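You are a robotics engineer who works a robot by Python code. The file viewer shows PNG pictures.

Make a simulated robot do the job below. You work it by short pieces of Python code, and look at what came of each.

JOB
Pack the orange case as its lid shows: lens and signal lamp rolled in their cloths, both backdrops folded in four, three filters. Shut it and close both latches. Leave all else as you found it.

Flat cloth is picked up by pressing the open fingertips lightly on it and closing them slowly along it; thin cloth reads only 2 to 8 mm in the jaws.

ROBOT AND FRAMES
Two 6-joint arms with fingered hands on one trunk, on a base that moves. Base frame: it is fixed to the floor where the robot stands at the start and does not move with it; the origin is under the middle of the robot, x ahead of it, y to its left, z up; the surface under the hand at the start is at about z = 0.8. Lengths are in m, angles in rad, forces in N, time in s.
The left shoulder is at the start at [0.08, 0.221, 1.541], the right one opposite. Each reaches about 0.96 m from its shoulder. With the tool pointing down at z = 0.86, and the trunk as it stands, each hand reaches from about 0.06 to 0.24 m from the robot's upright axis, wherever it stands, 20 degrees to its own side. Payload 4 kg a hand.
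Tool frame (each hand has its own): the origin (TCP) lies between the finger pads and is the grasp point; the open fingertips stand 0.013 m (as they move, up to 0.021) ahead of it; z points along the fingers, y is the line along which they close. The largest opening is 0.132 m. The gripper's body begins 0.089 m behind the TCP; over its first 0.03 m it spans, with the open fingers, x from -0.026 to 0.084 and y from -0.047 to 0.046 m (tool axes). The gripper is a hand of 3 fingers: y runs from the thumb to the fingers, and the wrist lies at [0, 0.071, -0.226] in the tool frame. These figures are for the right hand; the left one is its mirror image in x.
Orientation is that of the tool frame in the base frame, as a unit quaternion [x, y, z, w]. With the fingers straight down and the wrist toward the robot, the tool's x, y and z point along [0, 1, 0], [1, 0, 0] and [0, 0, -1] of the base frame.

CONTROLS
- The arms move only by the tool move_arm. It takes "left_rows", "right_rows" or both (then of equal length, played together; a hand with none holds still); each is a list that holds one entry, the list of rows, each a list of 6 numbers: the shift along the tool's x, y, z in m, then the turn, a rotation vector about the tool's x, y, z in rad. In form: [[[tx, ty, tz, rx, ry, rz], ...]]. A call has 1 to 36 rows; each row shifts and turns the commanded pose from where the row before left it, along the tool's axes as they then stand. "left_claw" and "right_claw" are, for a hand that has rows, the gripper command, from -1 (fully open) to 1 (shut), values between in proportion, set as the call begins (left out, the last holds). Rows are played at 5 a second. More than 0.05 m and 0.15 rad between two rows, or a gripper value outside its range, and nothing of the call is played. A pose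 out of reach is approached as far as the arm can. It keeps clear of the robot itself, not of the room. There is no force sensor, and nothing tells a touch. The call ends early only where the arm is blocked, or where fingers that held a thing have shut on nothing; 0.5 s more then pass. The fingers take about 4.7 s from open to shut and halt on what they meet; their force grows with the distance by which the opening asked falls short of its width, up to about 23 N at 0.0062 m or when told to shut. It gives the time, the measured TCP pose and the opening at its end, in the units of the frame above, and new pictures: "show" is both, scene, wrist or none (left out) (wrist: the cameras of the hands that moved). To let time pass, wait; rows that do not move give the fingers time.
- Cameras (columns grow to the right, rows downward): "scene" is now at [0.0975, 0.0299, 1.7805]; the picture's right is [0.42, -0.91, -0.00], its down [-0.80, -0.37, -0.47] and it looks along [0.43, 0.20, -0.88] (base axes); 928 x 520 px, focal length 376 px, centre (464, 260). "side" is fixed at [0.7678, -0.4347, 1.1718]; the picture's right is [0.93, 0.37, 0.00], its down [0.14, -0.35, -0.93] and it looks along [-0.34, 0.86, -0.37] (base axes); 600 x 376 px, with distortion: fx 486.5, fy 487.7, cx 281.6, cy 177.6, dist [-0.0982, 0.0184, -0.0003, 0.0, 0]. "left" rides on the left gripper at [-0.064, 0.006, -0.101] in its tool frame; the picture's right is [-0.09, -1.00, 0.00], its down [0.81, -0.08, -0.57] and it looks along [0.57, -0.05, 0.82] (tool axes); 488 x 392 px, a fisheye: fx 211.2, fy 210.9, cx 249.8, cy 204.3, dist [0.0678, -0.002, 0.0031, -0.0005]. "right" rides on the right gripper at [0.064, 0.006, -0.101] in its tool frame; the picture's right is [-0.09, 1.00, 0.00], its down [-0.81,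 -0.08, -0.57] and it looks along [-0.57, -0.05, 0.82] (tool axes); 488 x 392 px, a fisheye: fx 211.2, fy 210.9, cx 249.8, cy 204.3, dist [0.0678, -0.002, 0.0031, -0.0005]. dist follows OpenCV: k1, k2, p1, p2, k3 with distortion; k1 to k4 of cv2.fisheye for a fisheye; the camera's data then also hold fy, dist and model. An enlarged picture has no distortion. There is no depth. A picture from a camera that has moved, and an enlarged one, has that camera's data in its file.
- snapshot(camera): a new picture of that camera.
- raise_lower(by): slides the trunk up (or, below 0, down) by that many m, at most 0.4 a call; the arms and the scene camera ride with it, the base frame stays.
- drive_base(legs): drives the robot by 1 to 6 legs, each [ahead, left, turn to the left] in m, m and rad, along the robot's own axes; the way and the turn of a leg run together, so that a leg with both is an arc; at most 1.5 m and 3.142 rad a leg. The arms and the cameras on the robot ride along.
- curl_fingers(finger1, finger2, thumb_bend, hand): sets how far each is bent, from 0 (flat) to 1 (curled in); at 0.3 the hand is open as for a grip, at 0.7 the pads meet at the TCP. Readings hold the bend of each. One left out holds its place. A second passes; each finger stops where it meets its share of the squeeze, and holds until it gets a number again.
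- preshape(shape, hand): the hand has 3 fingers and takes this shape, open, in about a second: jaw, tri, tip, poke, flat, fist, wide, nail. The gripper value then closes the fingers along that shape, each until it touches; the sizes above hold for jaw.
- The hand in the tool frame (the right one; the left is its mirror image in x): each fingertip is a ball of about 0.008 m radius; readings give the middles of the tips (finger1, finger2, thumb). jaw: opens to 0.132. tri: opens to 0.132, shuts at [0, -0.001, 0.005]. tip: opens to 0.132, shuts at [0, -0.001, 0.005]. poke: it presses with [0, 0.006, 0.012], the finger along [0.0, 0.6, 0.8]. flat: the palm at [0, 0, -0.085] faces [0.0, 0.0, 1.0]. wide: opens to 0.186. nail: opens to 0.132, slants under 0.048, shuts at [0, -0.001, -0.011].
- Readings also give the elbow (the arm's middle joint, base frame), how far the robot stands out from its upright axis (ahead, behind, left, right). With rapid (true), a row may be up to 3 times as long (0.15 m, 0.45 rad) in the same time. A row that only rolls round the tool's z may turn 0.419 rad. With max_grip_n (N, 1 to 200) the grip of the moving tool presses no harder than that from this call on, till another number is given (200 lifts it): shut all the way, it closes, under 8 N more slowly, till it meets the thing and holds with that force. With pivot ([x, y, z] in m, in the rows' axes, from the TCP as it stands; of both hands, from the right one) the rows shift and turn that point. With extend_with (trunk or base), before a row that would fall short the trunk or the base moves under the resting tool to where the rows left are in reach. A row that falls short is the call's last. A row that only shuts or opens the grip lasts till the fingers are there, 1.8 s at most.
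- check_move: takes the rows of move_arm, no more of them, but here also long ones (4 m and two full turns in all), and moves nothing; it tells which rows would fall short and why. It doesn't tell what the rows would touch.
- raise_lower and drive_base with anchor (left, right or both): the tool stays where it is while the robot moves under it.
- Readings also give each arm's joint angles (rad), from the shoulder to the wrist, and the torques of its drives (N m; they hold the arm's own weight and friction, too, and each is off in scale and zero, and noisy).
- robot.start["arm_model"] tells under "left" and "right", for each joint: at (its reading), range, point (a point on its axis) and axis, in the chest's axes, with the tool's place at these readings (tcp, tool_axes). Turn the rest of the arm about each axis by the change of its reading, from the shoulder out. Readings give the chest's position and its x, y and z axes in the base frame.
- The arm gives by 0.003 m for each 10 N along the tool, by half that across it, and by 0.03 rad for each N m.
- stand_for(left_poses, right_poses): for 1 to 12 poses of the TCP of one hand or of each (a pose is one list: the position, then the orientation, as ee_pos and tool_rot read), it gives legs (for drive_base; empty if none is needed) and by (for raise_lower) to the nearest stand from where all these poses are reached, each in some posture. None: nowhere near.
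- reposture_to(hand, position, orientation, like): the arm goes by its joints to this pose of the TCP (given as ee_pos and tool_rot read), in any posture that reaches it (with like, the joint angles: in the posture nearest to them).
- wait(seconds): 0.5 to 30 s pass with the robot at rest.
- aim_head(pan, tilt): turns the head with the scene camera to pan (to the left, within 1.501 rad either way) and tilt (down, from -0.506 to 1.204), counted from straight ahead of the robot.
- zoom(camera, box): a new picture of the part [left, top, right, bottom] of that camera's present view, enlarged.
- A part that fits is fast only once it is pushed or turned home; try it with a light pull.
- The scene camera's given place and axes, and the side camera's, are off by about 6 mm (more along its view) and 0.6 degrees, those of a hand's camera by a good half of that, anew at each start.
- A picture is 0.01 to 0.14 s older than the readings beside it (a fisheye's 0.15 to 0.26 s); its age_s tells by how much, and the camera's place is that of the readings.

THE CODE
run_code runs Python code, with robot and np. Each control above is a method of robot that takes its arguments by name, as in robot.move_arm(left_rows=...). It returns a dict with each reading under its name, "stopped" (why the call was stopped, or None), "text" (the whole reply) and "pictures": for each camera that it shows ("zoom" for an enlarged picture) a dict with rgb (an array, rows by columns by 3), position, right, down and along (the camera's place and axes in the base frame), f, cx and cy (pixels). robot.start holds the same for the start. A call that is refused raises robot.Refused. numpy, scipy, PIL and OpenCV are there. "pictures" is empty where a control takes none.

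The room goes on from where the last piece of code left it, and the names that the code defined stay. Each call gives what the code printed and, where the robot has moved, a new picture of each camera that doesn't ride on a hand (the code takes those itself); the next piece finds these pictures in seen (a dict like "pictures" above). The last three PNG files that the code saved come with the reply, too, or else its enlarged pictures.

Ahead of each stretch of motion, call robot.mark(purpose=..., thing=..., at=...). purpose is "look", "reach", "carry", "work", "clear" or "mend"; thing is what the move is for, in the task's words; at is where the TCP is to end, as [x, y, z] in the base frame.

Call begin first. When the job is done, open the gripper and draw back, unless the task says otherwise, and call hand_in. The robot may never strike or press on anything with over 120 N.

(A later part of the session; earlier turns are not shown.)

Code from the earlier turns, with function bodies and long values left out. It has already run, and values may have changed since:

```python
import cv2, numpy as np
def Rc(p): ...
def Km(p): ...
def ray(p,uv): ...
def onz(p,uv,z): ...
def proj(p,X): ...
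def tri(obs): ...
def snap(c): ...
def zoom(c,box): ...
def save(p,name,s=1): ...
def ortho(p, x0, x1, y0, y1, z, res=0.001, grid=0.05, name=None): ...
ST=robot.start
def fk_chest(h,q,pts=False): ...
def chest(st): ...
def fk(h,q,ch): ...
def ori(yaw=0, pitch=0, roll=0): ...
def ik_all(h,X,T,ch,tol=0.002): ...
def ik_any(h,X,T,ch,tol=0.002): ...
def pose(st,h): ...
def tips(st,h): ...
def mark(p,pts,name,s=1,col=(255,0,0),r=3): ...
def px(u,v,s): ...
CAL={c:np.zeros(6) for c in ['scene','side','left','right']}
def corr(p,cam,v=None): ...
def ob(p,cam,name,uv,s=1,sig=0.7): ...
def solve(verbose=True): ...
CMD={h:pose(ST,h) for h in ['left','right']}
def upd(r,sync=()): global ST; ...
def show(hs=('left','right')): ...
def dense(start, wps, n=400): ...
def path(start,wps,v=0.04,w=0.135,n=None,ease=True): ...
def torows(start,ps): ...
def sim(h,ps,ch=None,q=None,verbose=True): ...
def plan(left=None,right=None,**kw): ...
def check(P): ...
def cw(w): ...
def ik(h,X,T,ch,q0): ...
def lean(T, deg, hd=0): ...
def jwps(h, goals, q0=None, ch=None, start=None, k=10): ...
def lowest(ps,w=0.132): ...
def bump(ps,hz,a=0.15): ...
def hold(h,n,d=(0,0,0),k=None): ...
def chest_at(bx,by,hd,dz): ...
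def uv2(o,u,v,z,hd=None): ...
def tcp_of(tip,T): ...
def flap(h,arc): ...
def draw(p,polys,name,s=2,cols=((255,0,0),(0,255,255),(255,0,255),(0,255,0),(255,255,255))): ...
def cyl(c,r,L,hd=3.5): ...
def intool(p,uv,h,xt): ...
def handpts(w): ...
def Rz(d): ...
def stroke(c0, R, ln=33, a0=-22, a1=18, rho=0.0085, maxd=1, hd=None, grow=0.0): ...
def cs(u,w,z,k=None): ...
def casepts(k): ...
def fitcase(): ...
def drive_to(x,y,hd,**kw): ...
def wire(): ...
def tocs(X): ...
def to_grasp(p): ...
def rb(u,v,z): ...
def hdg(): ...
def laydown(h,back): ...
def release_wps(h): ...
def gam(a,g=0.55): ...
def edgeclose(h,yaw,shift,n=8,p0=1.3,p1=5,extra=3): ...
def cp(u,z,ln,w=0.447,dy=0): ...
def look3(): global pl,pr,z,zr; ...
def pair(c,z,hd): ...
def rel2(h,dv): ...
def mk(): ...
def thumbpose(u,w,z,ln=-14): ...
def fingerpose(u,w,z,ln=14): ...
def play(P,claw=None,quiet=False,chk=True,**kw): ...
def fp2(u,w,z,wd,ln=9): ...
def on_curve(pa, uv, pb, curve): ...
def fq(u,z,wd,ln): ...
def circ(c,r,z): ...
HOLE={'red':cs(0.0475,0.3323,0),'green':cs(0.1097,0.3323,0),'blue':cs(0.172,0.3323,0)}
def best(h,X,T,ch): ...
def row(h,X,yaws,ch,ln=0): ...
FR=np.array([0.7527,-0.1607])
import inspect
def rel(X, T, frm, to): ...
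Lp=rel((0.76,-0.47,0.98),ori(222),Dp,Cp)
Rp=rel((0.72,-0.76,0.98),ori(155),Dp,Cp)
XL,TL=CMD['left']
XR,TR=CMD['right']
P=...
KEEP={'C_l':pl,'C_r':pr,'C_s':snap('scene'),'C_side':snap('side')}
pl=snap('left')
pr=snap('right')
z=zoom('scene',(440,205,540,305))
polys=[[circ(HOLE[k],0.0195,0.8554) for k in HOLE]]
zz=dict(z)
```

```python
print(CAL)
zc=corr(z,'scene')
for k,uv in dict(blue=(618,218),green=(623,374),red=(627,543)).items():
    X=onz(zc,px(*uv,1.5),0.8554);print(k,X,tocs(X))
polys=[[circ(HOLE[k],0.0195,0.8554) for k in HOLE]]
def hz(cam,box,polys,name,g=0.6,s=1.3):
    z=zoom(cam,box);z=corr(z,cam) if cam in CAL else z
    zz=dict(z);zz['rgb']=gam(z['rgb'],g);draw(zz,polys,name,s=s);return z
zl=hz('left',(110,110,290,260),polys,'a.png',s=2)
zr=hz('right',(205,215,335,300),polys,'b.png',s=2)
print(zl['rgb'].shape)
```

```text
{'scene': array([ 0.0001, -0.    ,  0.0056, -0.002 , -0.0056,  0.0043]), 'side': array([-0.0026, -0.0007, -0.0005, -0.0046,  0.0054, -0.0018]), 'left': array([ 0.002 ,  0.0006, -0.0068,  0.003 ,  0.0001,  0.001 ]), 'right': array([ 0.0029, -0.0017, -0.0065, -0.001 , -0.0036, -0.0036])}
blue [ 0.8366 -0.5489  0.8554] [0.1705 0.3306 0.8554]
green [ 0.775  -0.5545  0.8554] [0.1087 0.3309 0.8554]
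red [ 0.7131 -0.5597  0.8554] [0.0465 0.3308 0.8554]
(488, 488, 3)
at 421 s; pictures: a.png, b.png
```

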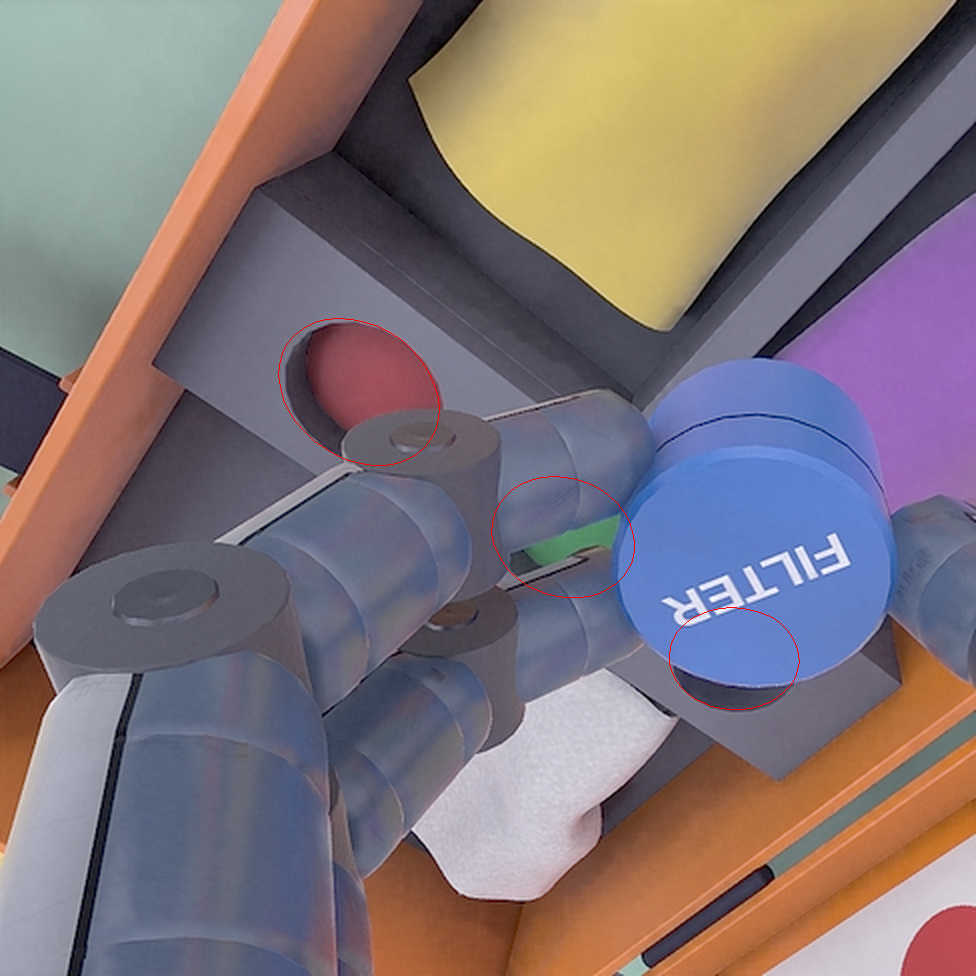

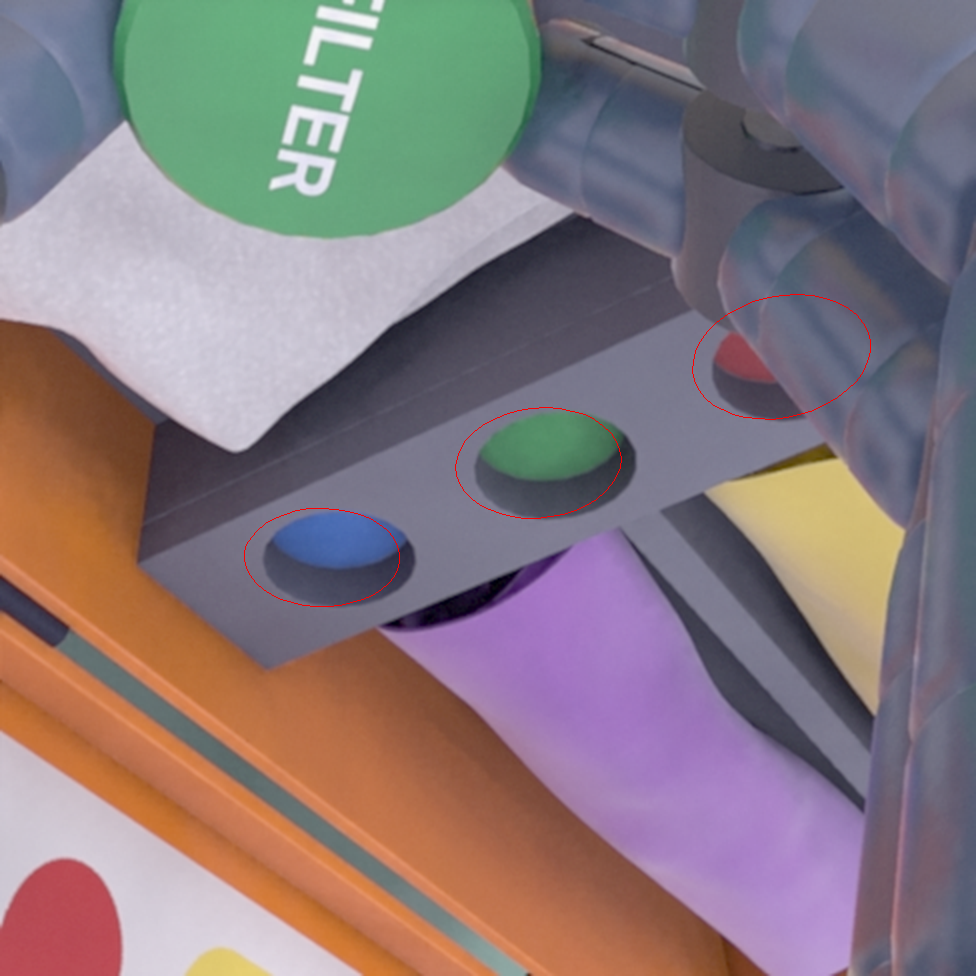

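```python
HB=cs(0.1715,0.3315,0.8554)
def over(H,yaw,z,off=(0,0.0022,0)):
    T=ori(yaw);X=np.array([H[0],H[1],z])-T@np.array(off);return (X,T)
robot.mark(purpose='carry',thing='blue filter',at=[float(HB[0]),float(HB[1]),0.87])
a=over(HB,229,0.905)
P=plan(left=[(a[0]+[-0.012,0.01,0.035],ori(227)),a],v=0.03)
r=play(P)
def filt(h,off=(0,0.0022),r=0.017,top=-0.0035,bot=0.0245):
    X,T=pose(ST,h);a=np.linspace(0,2*np.pi,40)
    return [X+np.c_[off[0]+r*np.cos(a),off[1]+r*np.sin(a),np.full(40,zz)]@T.T for zz in (top,bot)]
zl=hz('left',(190,110,300,230),[[circ(HB,0.019,0.8554),circ(HB,0.019,0.8434)],filt('left')],'a.png',s=2)
save(gam(snap('left')['rgb'],0.8),'b.png',2)
```

```text
left X [ 0.8395 -0.5505  0.905 ] err mm [ 0.4 -2.4  0. ] rot err [ 0.001 -0.003 -0.004] w 0.0296 q [-0.492, 0.82, 0.0, 0.834, -0.667, -1.429, -1.864]
t 422.3 stopped None chest [0.1409, -0.5778, 1.3704] base [0.1357, -0.5782, 0.089]
at 422 s; pictures: scene, side, a.png, b.png
```

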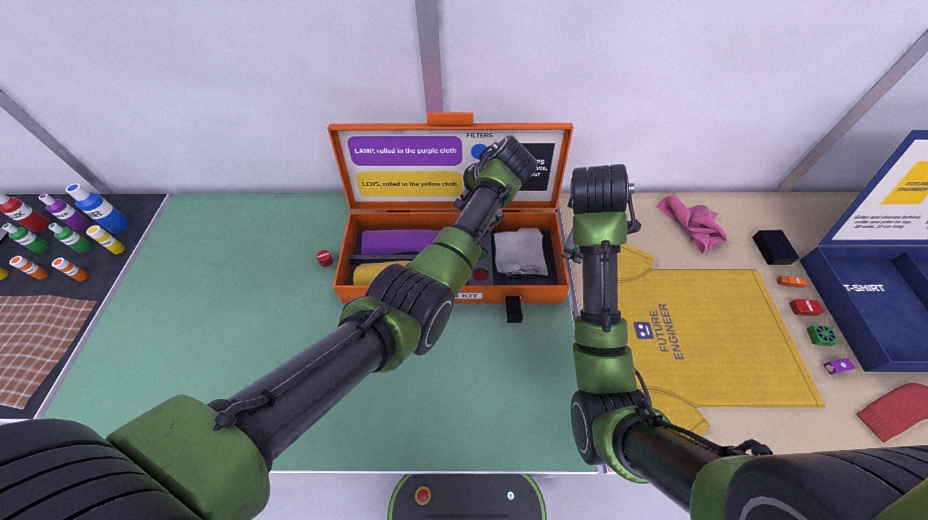

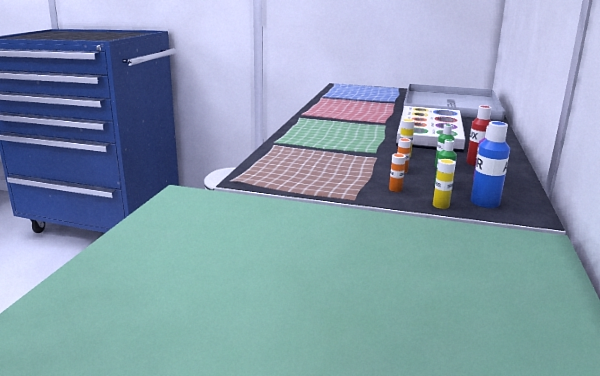

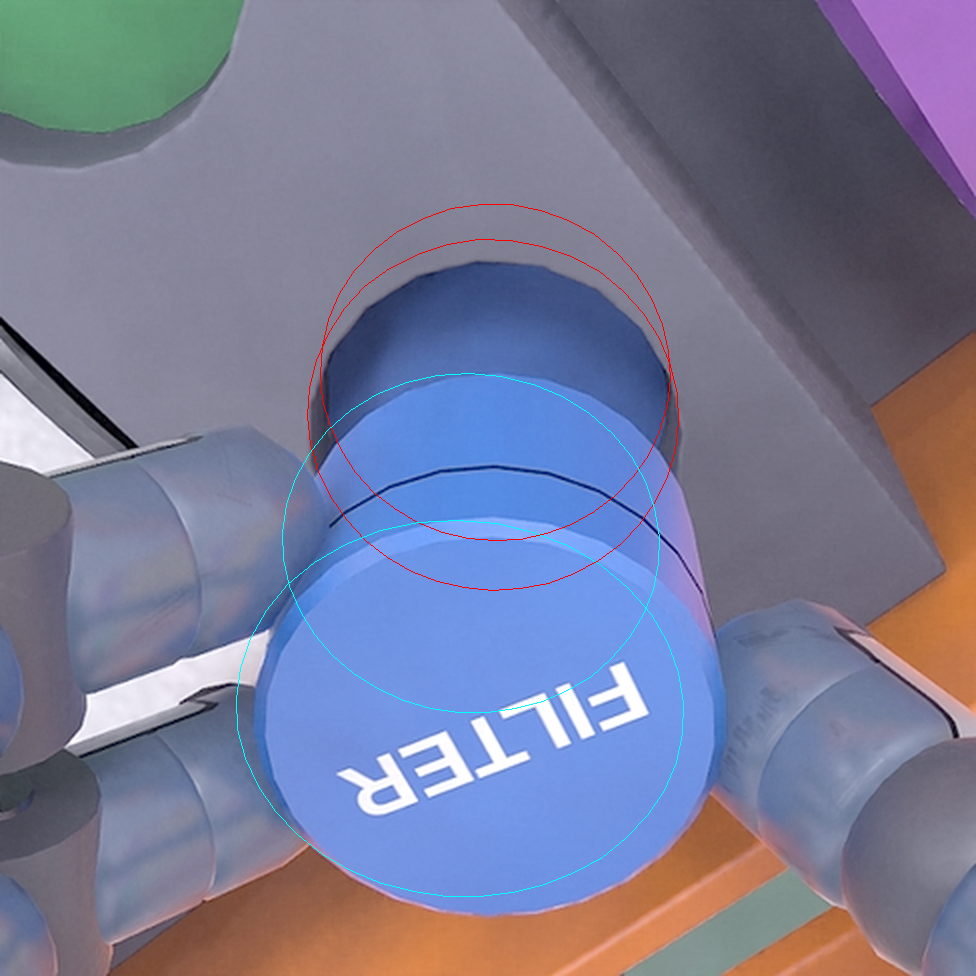

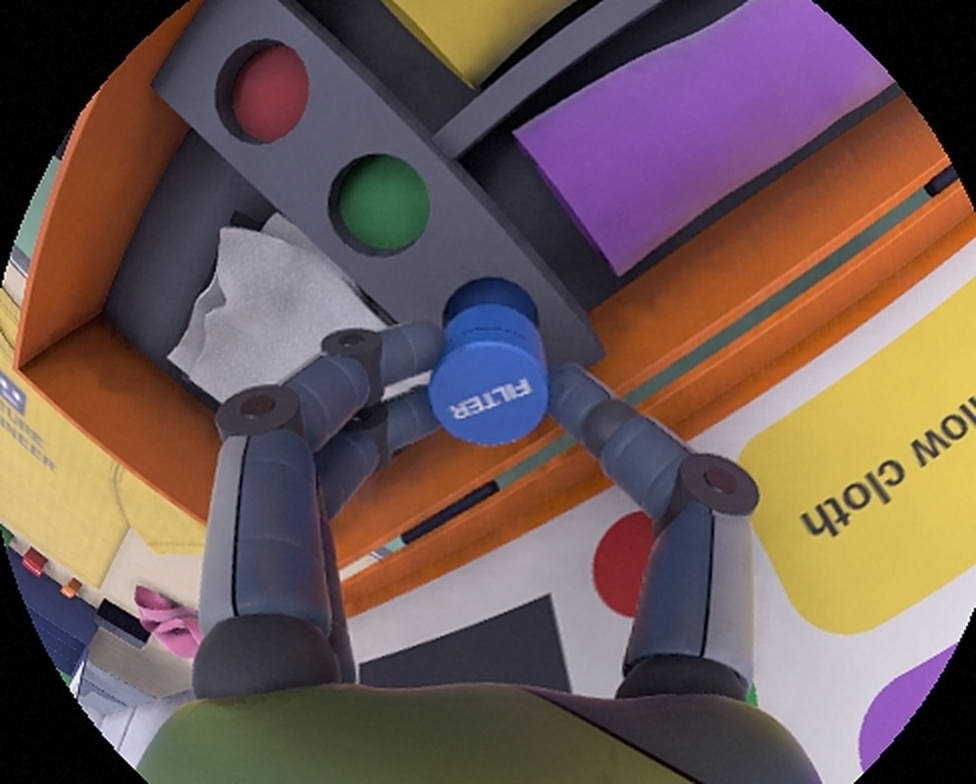

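```python
from scipy.optimize import least_squares
def fitc(p,pts,z,s=2,r=None):
    Q=np.array([onz(p,px(*uv,s),z)[:2] for uv in pts])
    f=lambda v: np.linalg.norm(Q-v[:2],axis=1)-(v[2] if r is None else r)
    o=least_squares(f,np.r_[Q.mean(0),0.018]);return o.x,np.abs(o.fun).max()
X,T=pose(ST,'left')
fb=[(320,475),(360,425),(410,390),(460,377),(500,374),(560,383),(610,405),(660,450),(680,480)]
ft=[(255,710),(265,780),(310,848),(370,890),(440,910),(500,914),(570,905),(640,875),(700,810),(725,740)]
hr=[(312,410),(330,360),(360,312),(400,283),(440,268),(485,261),(540,268),(600,292),(650,335),(672,380),(682,435),(680,465),(312,450)]
print('TCP',X)
print('filter bottom',fitc(zl,fb,X[2]-0.0246),fitc(zl,fb,X[2]-0.0246,r=0.0172))
print('filter top',fitc(zl,ft,X[2]+0.0025))
print('hole',fitc(zl,hr,0.8554),fitc(zl,hr,0.8554,r=0.019))
tp=tips(ST,'left');print(tp, (proj(zl,tp)+0.5)*2)
zl2=hz('left',(95,5,275,185),[[circ(HOLE[k],0.019,0.8554) for k in HOLE]],'a.png',s=2)
```

```text
TCP [ 0.8395 -0.5505  0.905 ]
filter bottom (array([ 0.8403, -0.5506,  0.0179]), np.float64(0.00015120752893201667)) (array([ 0.8397, -0.5501,  0.018 ]), np.float64(0.0003301867066806477))
filter top (array([ 0.8407, -0.5514,  0.0182]), np.float64(0.00024100617105371827))
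hole (array([ 0.8396, -0.5508,  0.0192]), np.float64(0.00021448852994815706)) (array([ 0.8394, -0.5507,  0.018 ]), np.float64(0.0002506848489016861))
[[ 0.8155 -0.5597  0.8996]
 [ 0.834  -0.5744  0.9   ]
 [ 0.855  -0.5335  0.9012]] [[205.5008 507.5263]
 [224.6154 766.3531]
 [774.6624 702.4663]]
at 422 s; pictures: a.png
```

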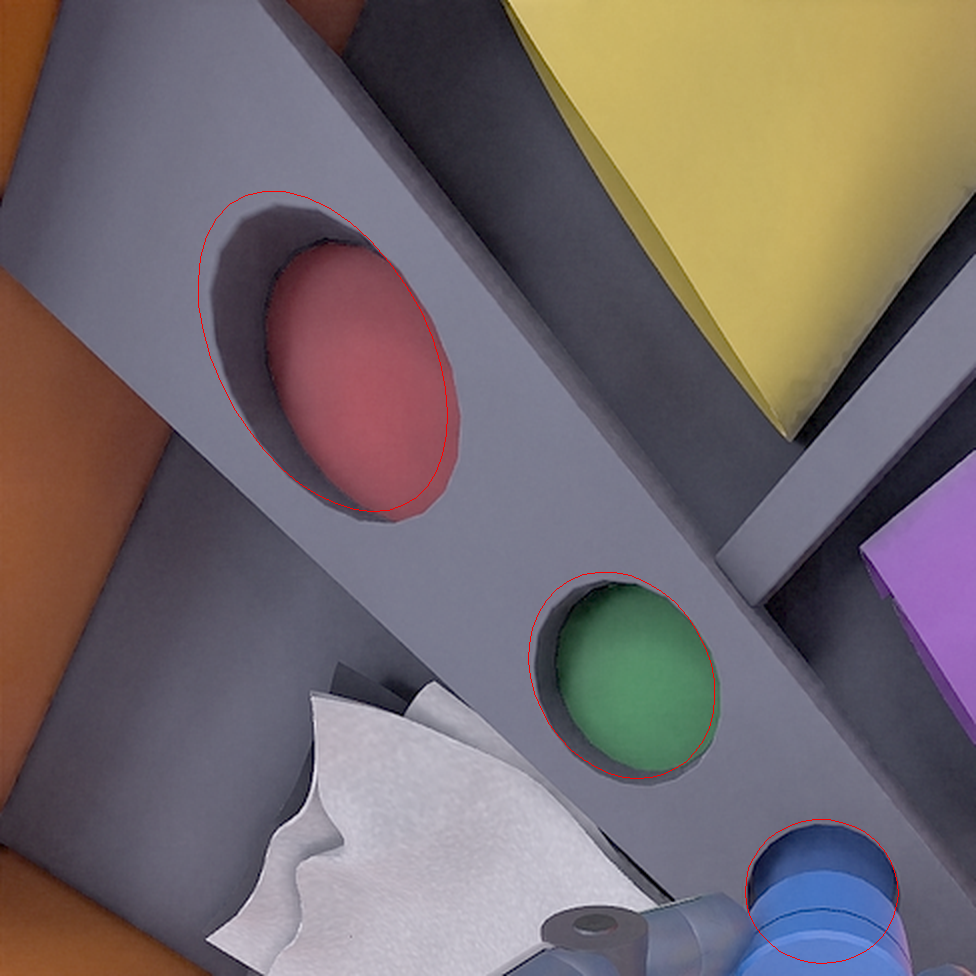

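```python
Xc,Tc=CMD['left'];d=np.array([-0.0007,-0.0002,0])
zs=[0.899,0.891,0.885,0.881,0.877,0.8735,0.871,0.870]
P={'left':[(np.array([Xc[0],Xc[1],zz])+d*min(1,(i+1)/2),Tc) for i,zz in enumerate(zs)]}
r=play(P)
zl=hz('left',(190,110,300,230),[[circ(HB,0.019,0.8554)]],'a.png',s=2)
print(ST['left_fingertips'])
```

```text
left X [ 0.8392 -0.5505  0.8699] err mm [ 0.8 -2.2 -0.1] rot err [ 0.001 -0.003 -0.004] w 0.0296 q [-0.494, 0.834, 0.0, 0.705, -0.681, -1.34, -1.792]
t 424.0 stopped None chest [0.141, -0.5778, 1.3704] base [0.1357, -0.5782, 0.089]
[[-0.012, 0.0227, 0.0053], [0.0116, 0.0216, 0.005], [0.0004, -0.023, 0.0039]]
at 424 s; pictures: scene, side, a.png
```

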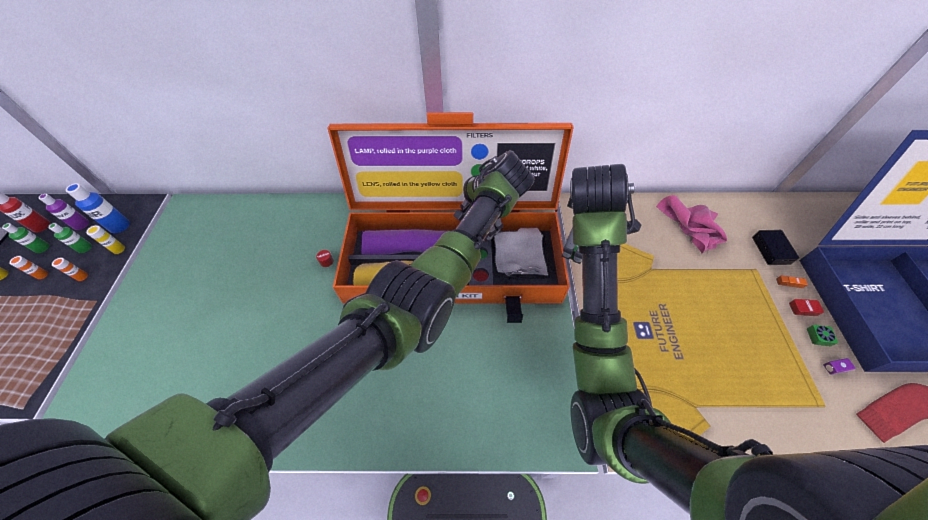

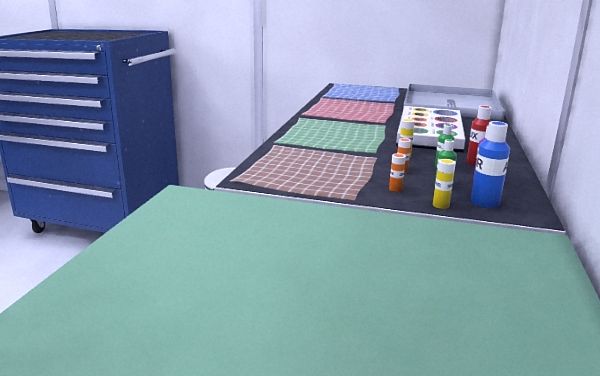

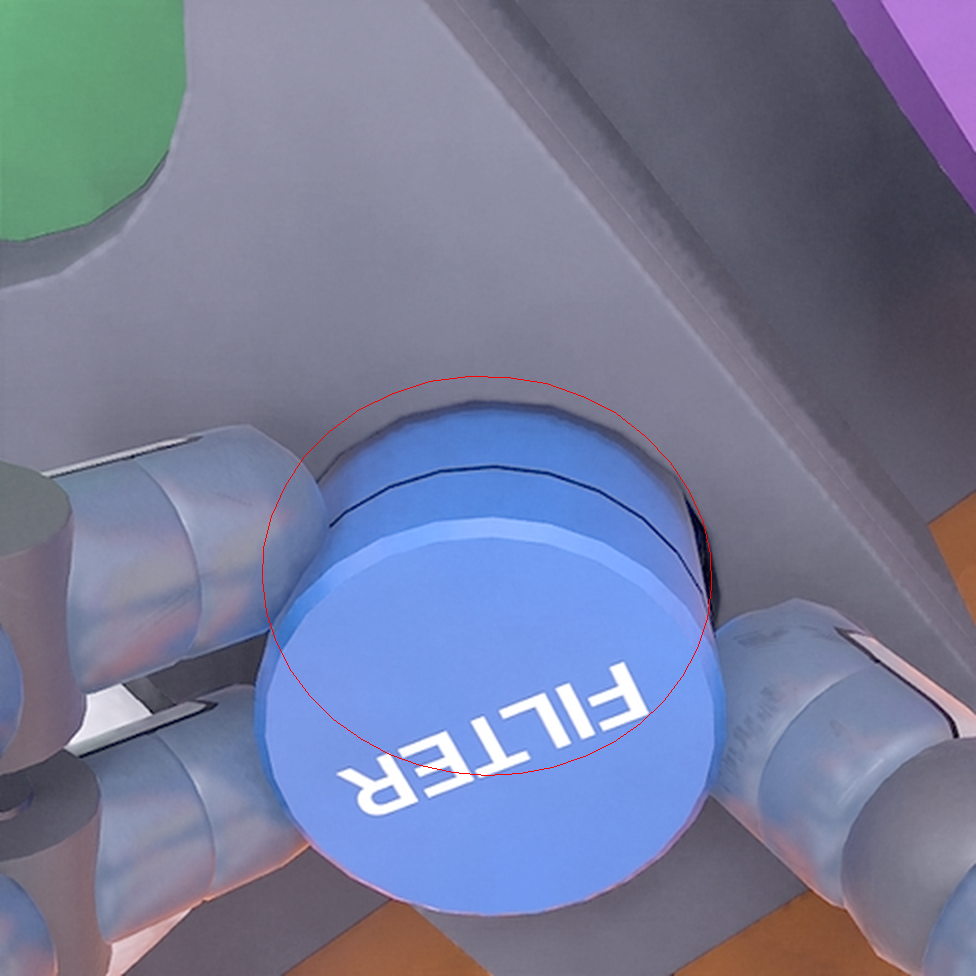

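```python
zr_=corr(zoom('scene',(305,240,345,276)),'scene')
draw(zr_,[[circ(FR,0.0178,0.801),circ(FR,0.0178,0.829)]],'a.png',s=1)
ch=chest(ST)
for zz in (0.93,0.87,0.8265): print(zz,row('left',(*FR,zz),[195,200,205,210,215,225,235],ch))
for zz in (0.93,0.9,0.87): print(zz,row('left',(*HOLE['red'][:2],zz),[235,240,245,250,255,260,265],ch))
```

```text
0.93  195:---  200:---  205:---  210:(1.57 -1.32 -2.94) 215:(1.56 -1.33 -2.84) 225:(1.54 -1.37 -2.67) 235:(1.51 -1.43 -2.50)
0.87  195:---  200:---  205:---  210:(1.45 -1.16 -2.91) 215:(1.44 -1.18 -2.81) 225:(1.42 -1.22 -2.61) 235:(1.39 -1.29 -2.43)
0.8265  195:---  200:---  205:(1.34 -1.03 -3.00) 210:(1.34 -1.04 -2.89) 215:(1.33 -1.06 -2.78) 225:(1.31 -1.11 -2.57) 235:(1.28 -1.18 -2.37)
0.93  235:(1.45 -1.80 -1.90) 240:(1.42 -1.85 -1.83) 245:(1.39 -1.89 -1.76) 250:(1.36 -1.94 -1.69) 255:(1.33 -1.99 -1.61) 260:---  265:--- 
0.9  235:(1.39 -1.74 -1.85) 240:(1.36 -1.79 -1.78) 245:(1.33 -1.84 -1.70) 250:(1.30 -1.88 -1.63) 255:(1.27 -1.93 -1.56) 260:(1.24 -1.97 -1.48) 265:--- 
0.87  235:(1.32 -1.68 -1.80) 240:(1.30 -1.73 -1.72) 245:(1.27 -1.78 -1.65) 250:(1.23 -1.82 -1.58) 255:(1.20 -1.87 -1.50) 260:(1.17 -1.91 -1.43) 265:(1.14 -1.95 -1.35)
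at 424 s; pictures: a.png
```

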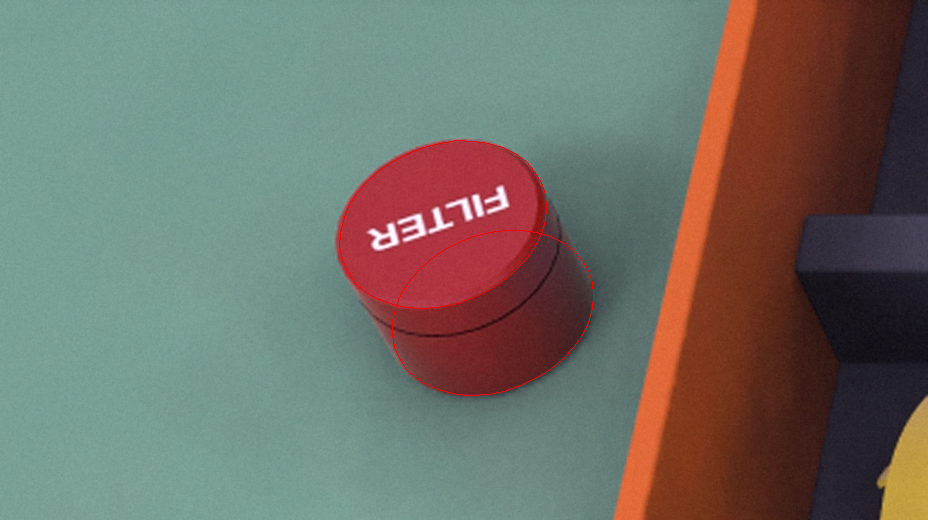

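```python
robot.mark(purpose='clear',thing='blue filter',at=[0.835,-0.545,0.92])
Xc,Tc=CMD['left']
offL=pose(ST,'left')[0]-Xc;offR=pose(ST,'right')[0]-CMD['right'][0];print(offL,offR)
P={'left':hold('left',3,(0,0,-0.0008),k=1)}
P['left']+=path(P['left'][-1],[(Xc+[0,0,0.02],Tc),(Xc+[-0.006,0.004,0.045],Tc)],v=0.02,ease=False)
r=play(P,claw={'left':cw(0.046)},quiet=True)
zl=hz('left',(190,110,300,230),[[circ(HB,0.019,0.8554)]],'a.png',s=1.5)
HG=cs(0.1087,0.3325,0.8554)
a=over(FR,213,0.872);a=(a[0]-offL*[1,1,0],a[1])
b=over(HG,156,0.905);b=(b[0]-offR*[1,1,0],b[1])
P=plan(left=[(np.array([0.80,-0.45,0.945]),ori(225)),(np.array([0.76,-0.21,0.94]),ori(215)),(a[0]+[0,0,0.035],a[1]),a],right=[(b[0]+[-0.008,-0.03,0.045],ori(156)),b],v=0.036)
check(P)
```

```text
[ 0.0008 -0.0022 -0.0001] [ 0.0002 -0.0023 -0.0007]
left 14 rows; max err 0.0000 at 6 
 qmin [-0.46  0.41  0.    1.   -0.65 -1.55 -2.87] qmax [ 0.21  0.75  0.    1.6  -0.18 -1.17 -1.96] 
 qend [ 0.21  0.41  0.    1.44 -0.19 -1.17 -2.86] lowest elbow [ 0.37 -0.3   1.04]
right 14 rows; max err 0.0000 at 12 
 qmin [-0.42  0.29  0.    1.4  -0.55 -1.64 -2.69] qmax [-0.08  0.49  0.    1.96 -0.37 -1.45 -2.27] 
 qend [-0.42  0.49  0.    1.4  -0.55 -1.45 -2.27] lowest elbow [ 0.38 -0.77  1.02]
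every row is in reach
left fingertips at the last pose, as now bent (base frame): [[0.722, -0.166, 0.868], [0.734, -0.187, 0.868], [0.781, -0.143, 0.869]]
right fingertips at the last pose, as now bent (base frame): [[0.752, -0.559, 0.9], [0.762, -0.537, 0.9], [0.798, -0.567, 0.901]]
at 427 s; pictures: scene, side, a.png
```

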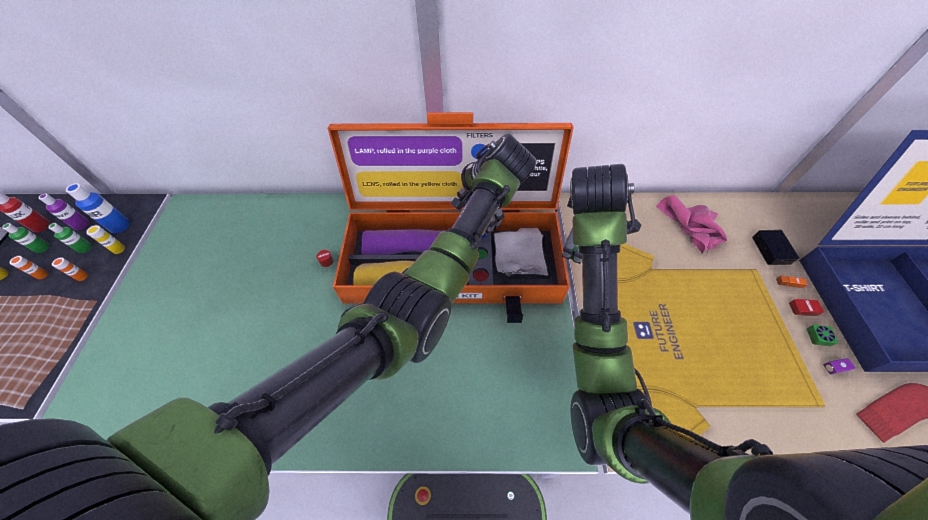

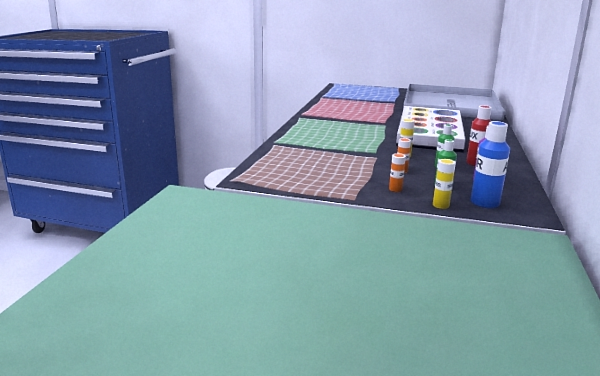

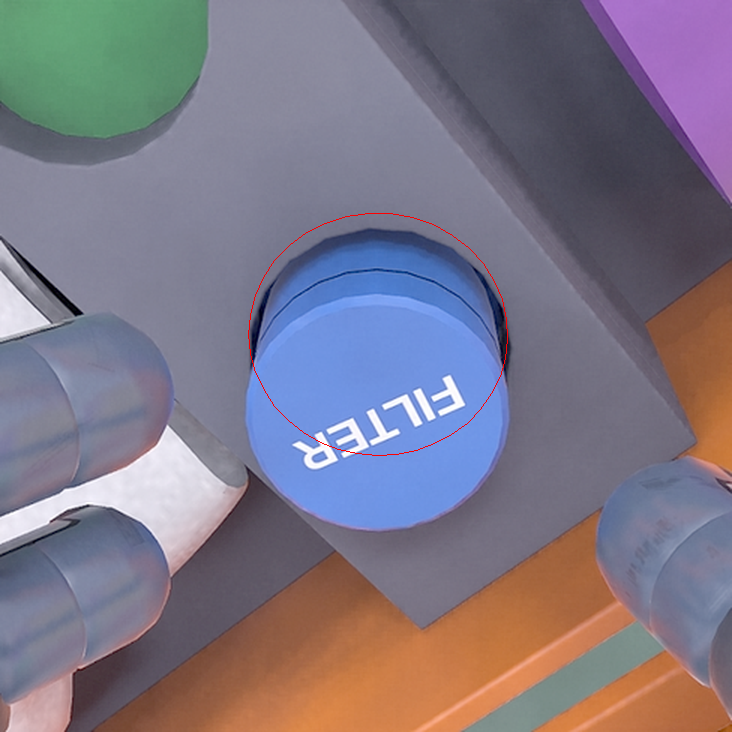

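```python
robot.mark(purpose='carry',thing='green filter (left hand reaches for the red filter)',at=[float(HG[0]),float(HG[1]),0.87])
r=play(P,claw={'left':cw(0.05)})
zg=hz('right',(200,110,310,230),[[circ(HG,0.019,0.8554)],filt('right',r=0.0178)],'a.png',s=2)
zl=hz('left',(190,90,300,230),[[circ(FR,0.0178,0.801),circ(FR,0.0178,0.829)]],'b.png',s=1.5)
```

```text
left X [ 0.7539 -0.1597  0.8735] err mm [ 0.2 -2.4  1.5] rot err [0.004 0.003 0.007] w 0.0504 q [0.204, 0.394, 0.0, 1.47, -0.202, -1.19, -2.845]
right X [ 0.7775 -0.5574  0.9053] err mm [ 0.5 -2.7  0.3] rot err [-0.001 -0.003 -0.001] w 0.0292 q [-0.414, 0.475, 0.0, 1.436, -0.545, -1.456, -2.281]
t 430.9 stopped None chest [0.1406, -0.5757, 1.3704] base [0.1357, -0.5782, 0.089]
at 431 s; pictures: scene, side, a.png, b.png
```

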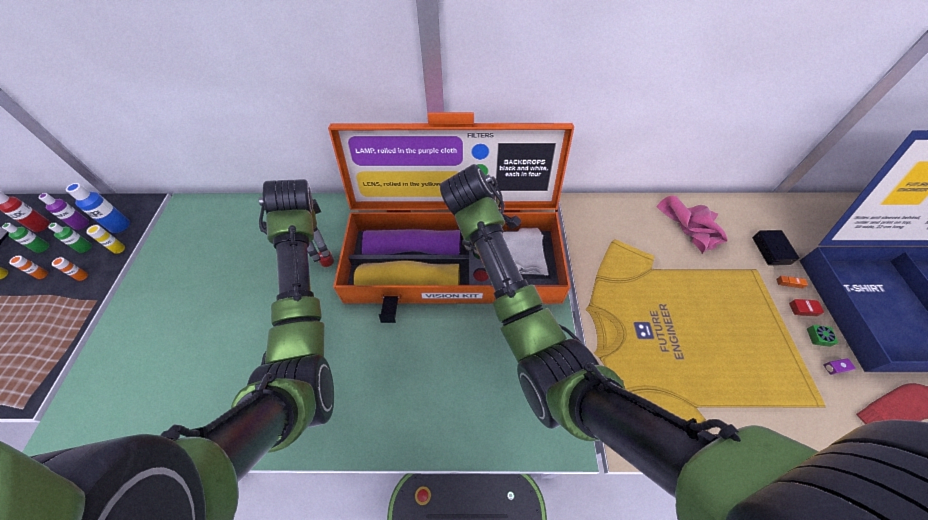

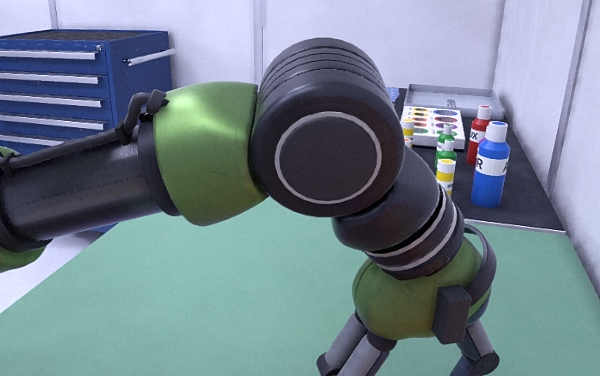

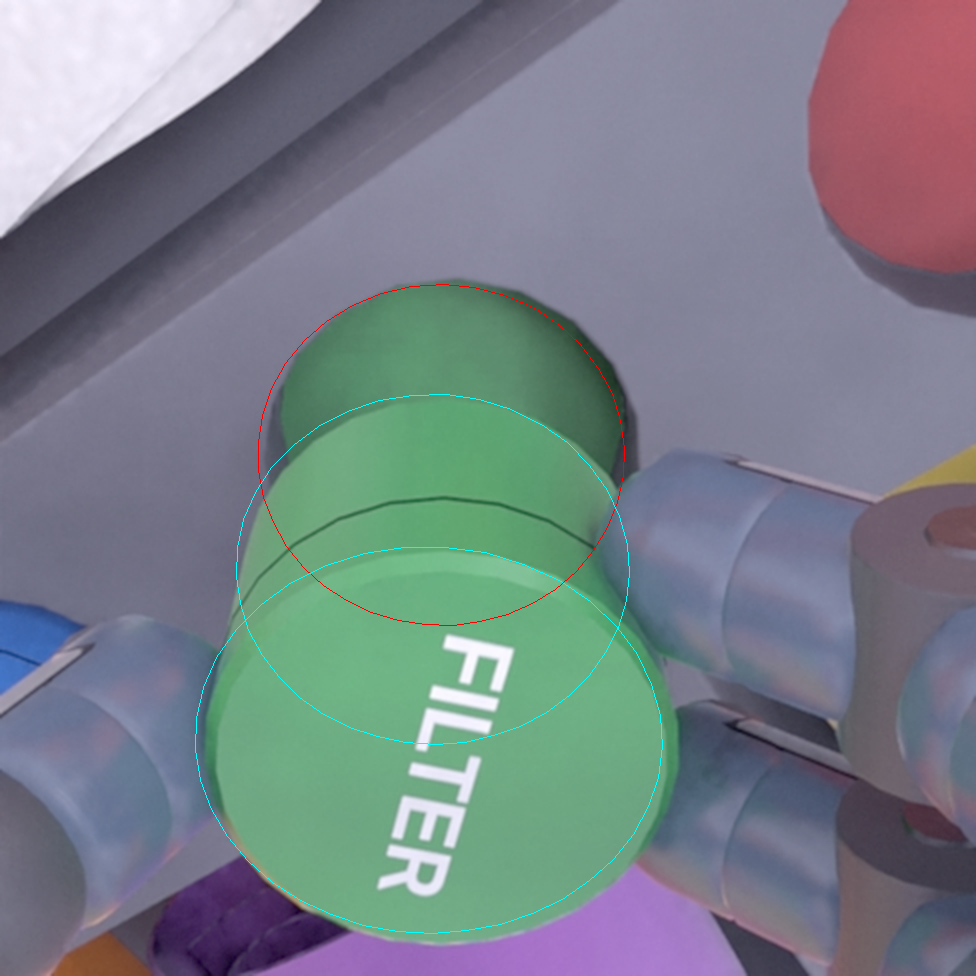

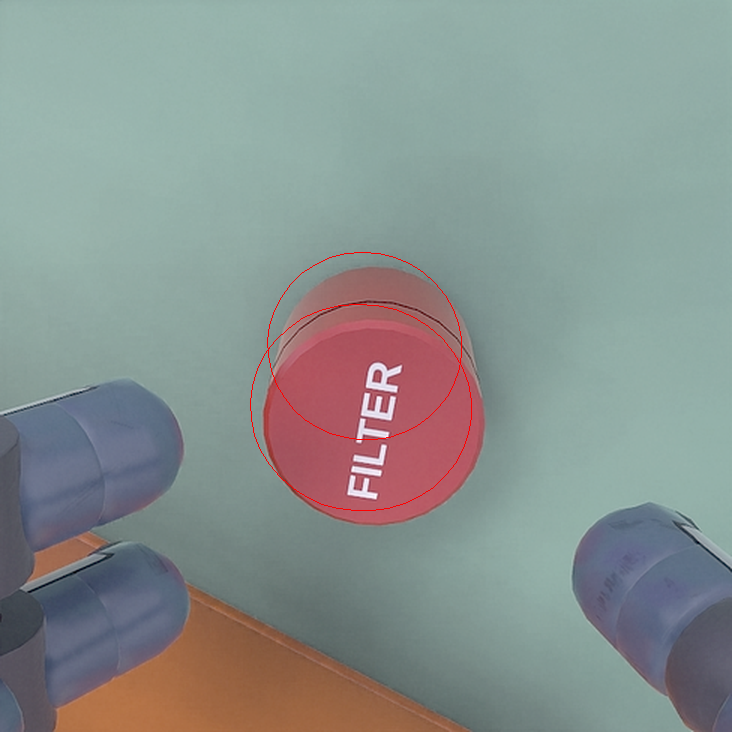

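```python
X,T=pose(ST,'right')
fb=[(262,500),(300,452),(350,417),(400,401),(445,397),(500,402),(550,425),(590,457),(615,490)]
hr=[(272,440),(280,390),(300,345),(340,310),(390,288),(455,278),(520,291),(580,326),(620,378),(637,430),(637,465)]
ft=[(206,740),(215,805),(260,875),(320,920),(390,940),(450,943),(520,935),(590,903),(650,845),(678,770),(679,730)]
a1=fitc(zg,fb,X[2]-0.0247);a2=fitc(zg,hr,0.8554);a3=fitc(zg,ft,X[2]+0.0025);print(X,a1,a2,a3)
dG=np.r_[a2[0][:2]-(a1[0][:2]+a3[0][:2])/2,0];print('dG',dG)
X,T=pose(ST,'left')
rt=[(264,420),(272,465),(305,505),(345,521),(380,524),(425,514),(465,480),(484,430)]
a4=fitc(zl,rt,0.8281,s=1.5);print(X,a4)
# where the held blue filter's top showed, in the tool frame
Tb=ori(229);held=Tb.T@np.array([0.8407-0.8395,-0.5514+0.5505,0]);print('held',held)
dR=np.r_[a4[0][:2],0]-(X+T@held)*[1,1,0];print('dR',dR)
```

```text
[ 0.7775 -0.5574  0.9053] (array([ 0.7749, -0.5559,  0.0177]), np.float64(0.00019058296161396718)) (array([ 0.7738, -0.5561,  0.019 ]), np.float64(0.000441565016727357)) (array([ 0.7754, -0.5546,  0.0184]), np.float64(0.0002907588874551982))
dG [-0.0013 -0.0009  0.    ]
[ 0.7539 -0.1597  0.8735] (array([ 0.7561, -0.162 ,  0.018 ]), np.float64(0.0003246230128421401))
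held [ 0.0015 -0.0001  0.    ]
dR [ 0.0013 -0.0011  0.    ]
at 431 s; pictures: none, as the robot has not moved
```

```python
Xr,Tr=CMD['right'];Xl,Tl=CMD['left']
d=np.array([-0.0012,-0.0005,0])
zs=[0.899,0.891,0.885,0.881,0.877,0.8735,0.871,0.8695]
zL=np.linspace(Xl[2],0.8255,9)[1:]
P={'right':[(np.array([Xr[0],Xr[1],zz])+d*min(1,(i+1)/2),Tr) for i,zz in enumerate(zs)],
   'left':[(np.array([Xl[0],Xl[1],zz])+dR*min(1,(i+1)/2),Tl) for i,zz in enumerate(zL)]}
r=play(P)
zg=hz('right',(200,110,310,230),[[circ(HG,0.019,0.8554)],filt('right',r=0.0178)],'a.png',s=1.5)
zl=hz('left',(170,100,320,240),[[circ(FR,0.0178,0.801)]],'b.png',s=1.5)
```

```text
right X [ 0.7763 -0.5577  0.8704] err mm [ 0.5 -2.5  0.9] rot err [ 0.001 -0.004 -0.001] w 0.0288 q [-0.415, 0.452, 0.0, 1.368, -0.553, -1.377, -2.232]
left X [ 0.7555 -0.161   0.8267] err mm [ 0.5 -2.6  1.2] rot err [ 0.004  0.003 -0.002] w 0.0504 q [0.202, 0.382, 0.0, 1.349, -0.211, -1.061, -2.82]
t 433.0 stopped None chest [0.1403, -0.5755, 1.3705] base [0.1357, -0.5782, 0.089]
at 433 s; pictures: scene, side, a.png, b.png
```

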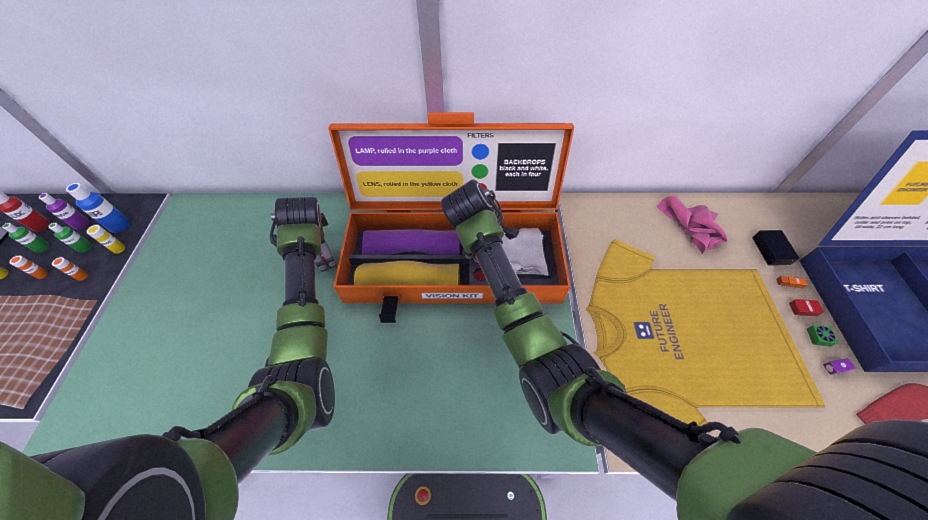

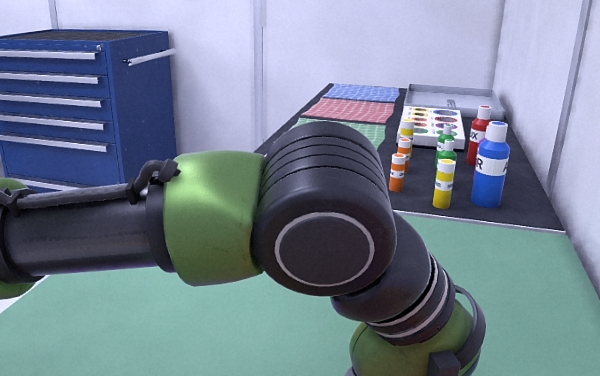

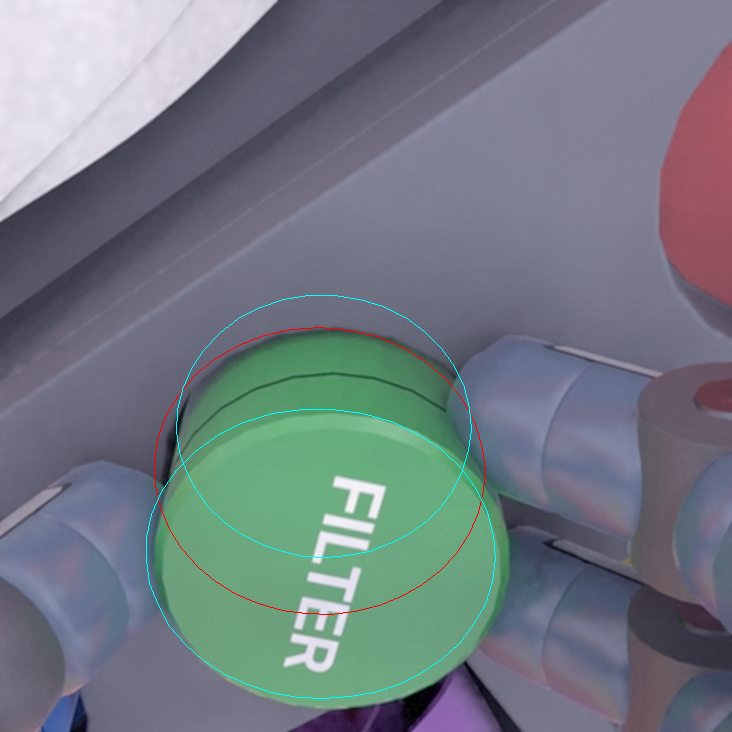

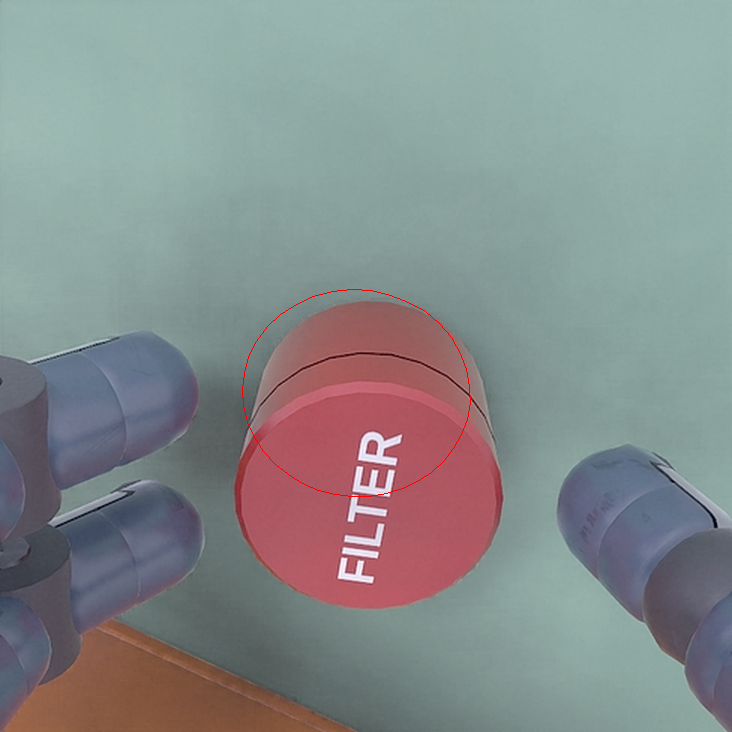

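```python
robot.mark(purpose='reach',thing='red filter (right hand lets go of green)',at=[0.7555,-0.161,0.826])
P={'left':hold('left',5,(0,0,-0.0008),k=1),'right':hold('right',5,(0,0,-0.001),k=1)}
r=play(P,claw={'left':cw(0.018),'right':cw(0.044)},max_grip_n=10)
print(ST['left_fingertips'])
pl=snap('left');pr=snap('right')
save(np.hstack([gam(pl['rgb'],0.8),gam(pr['rgb'],0.8)]),'a.png',1.6)
zt=corr(zoom('scene',(405,100,495,150)),'scene');KEEP['D_tab']=zt;save(zt,'b.png',1.5)
```

```text
left X [ 0.7553 -0.1612  0.8266] err mm [ 0.3 -2.8  1.9] rot err [ 0.004  0.003 -0.002] w 0.03 q [0.202, 0.382, 0.0, 1.349, -0.209, -1.061, -2.82]
right X [ 0.7759 -0.5578  0.8698] err mm [ 0.1 -2.6  1.3] rot err [ 0.     0.    -0.001] w 0.0448 q [-0.414, 0.454, 0.0, 1.365, -0.55, -1.379, -2.234]
t 434.5 stopped None chest [0.14, -0.5756, 1.3704] base [0.1357, -0.5782, 0.089]
[[-0.0126, 0.023, 0.0046], [0.0116, 0.0223, 0.0054], [0.0007, -0.0229, 0.0026]]
at 434 s; pictures: scene, side, a.png, b.png
```

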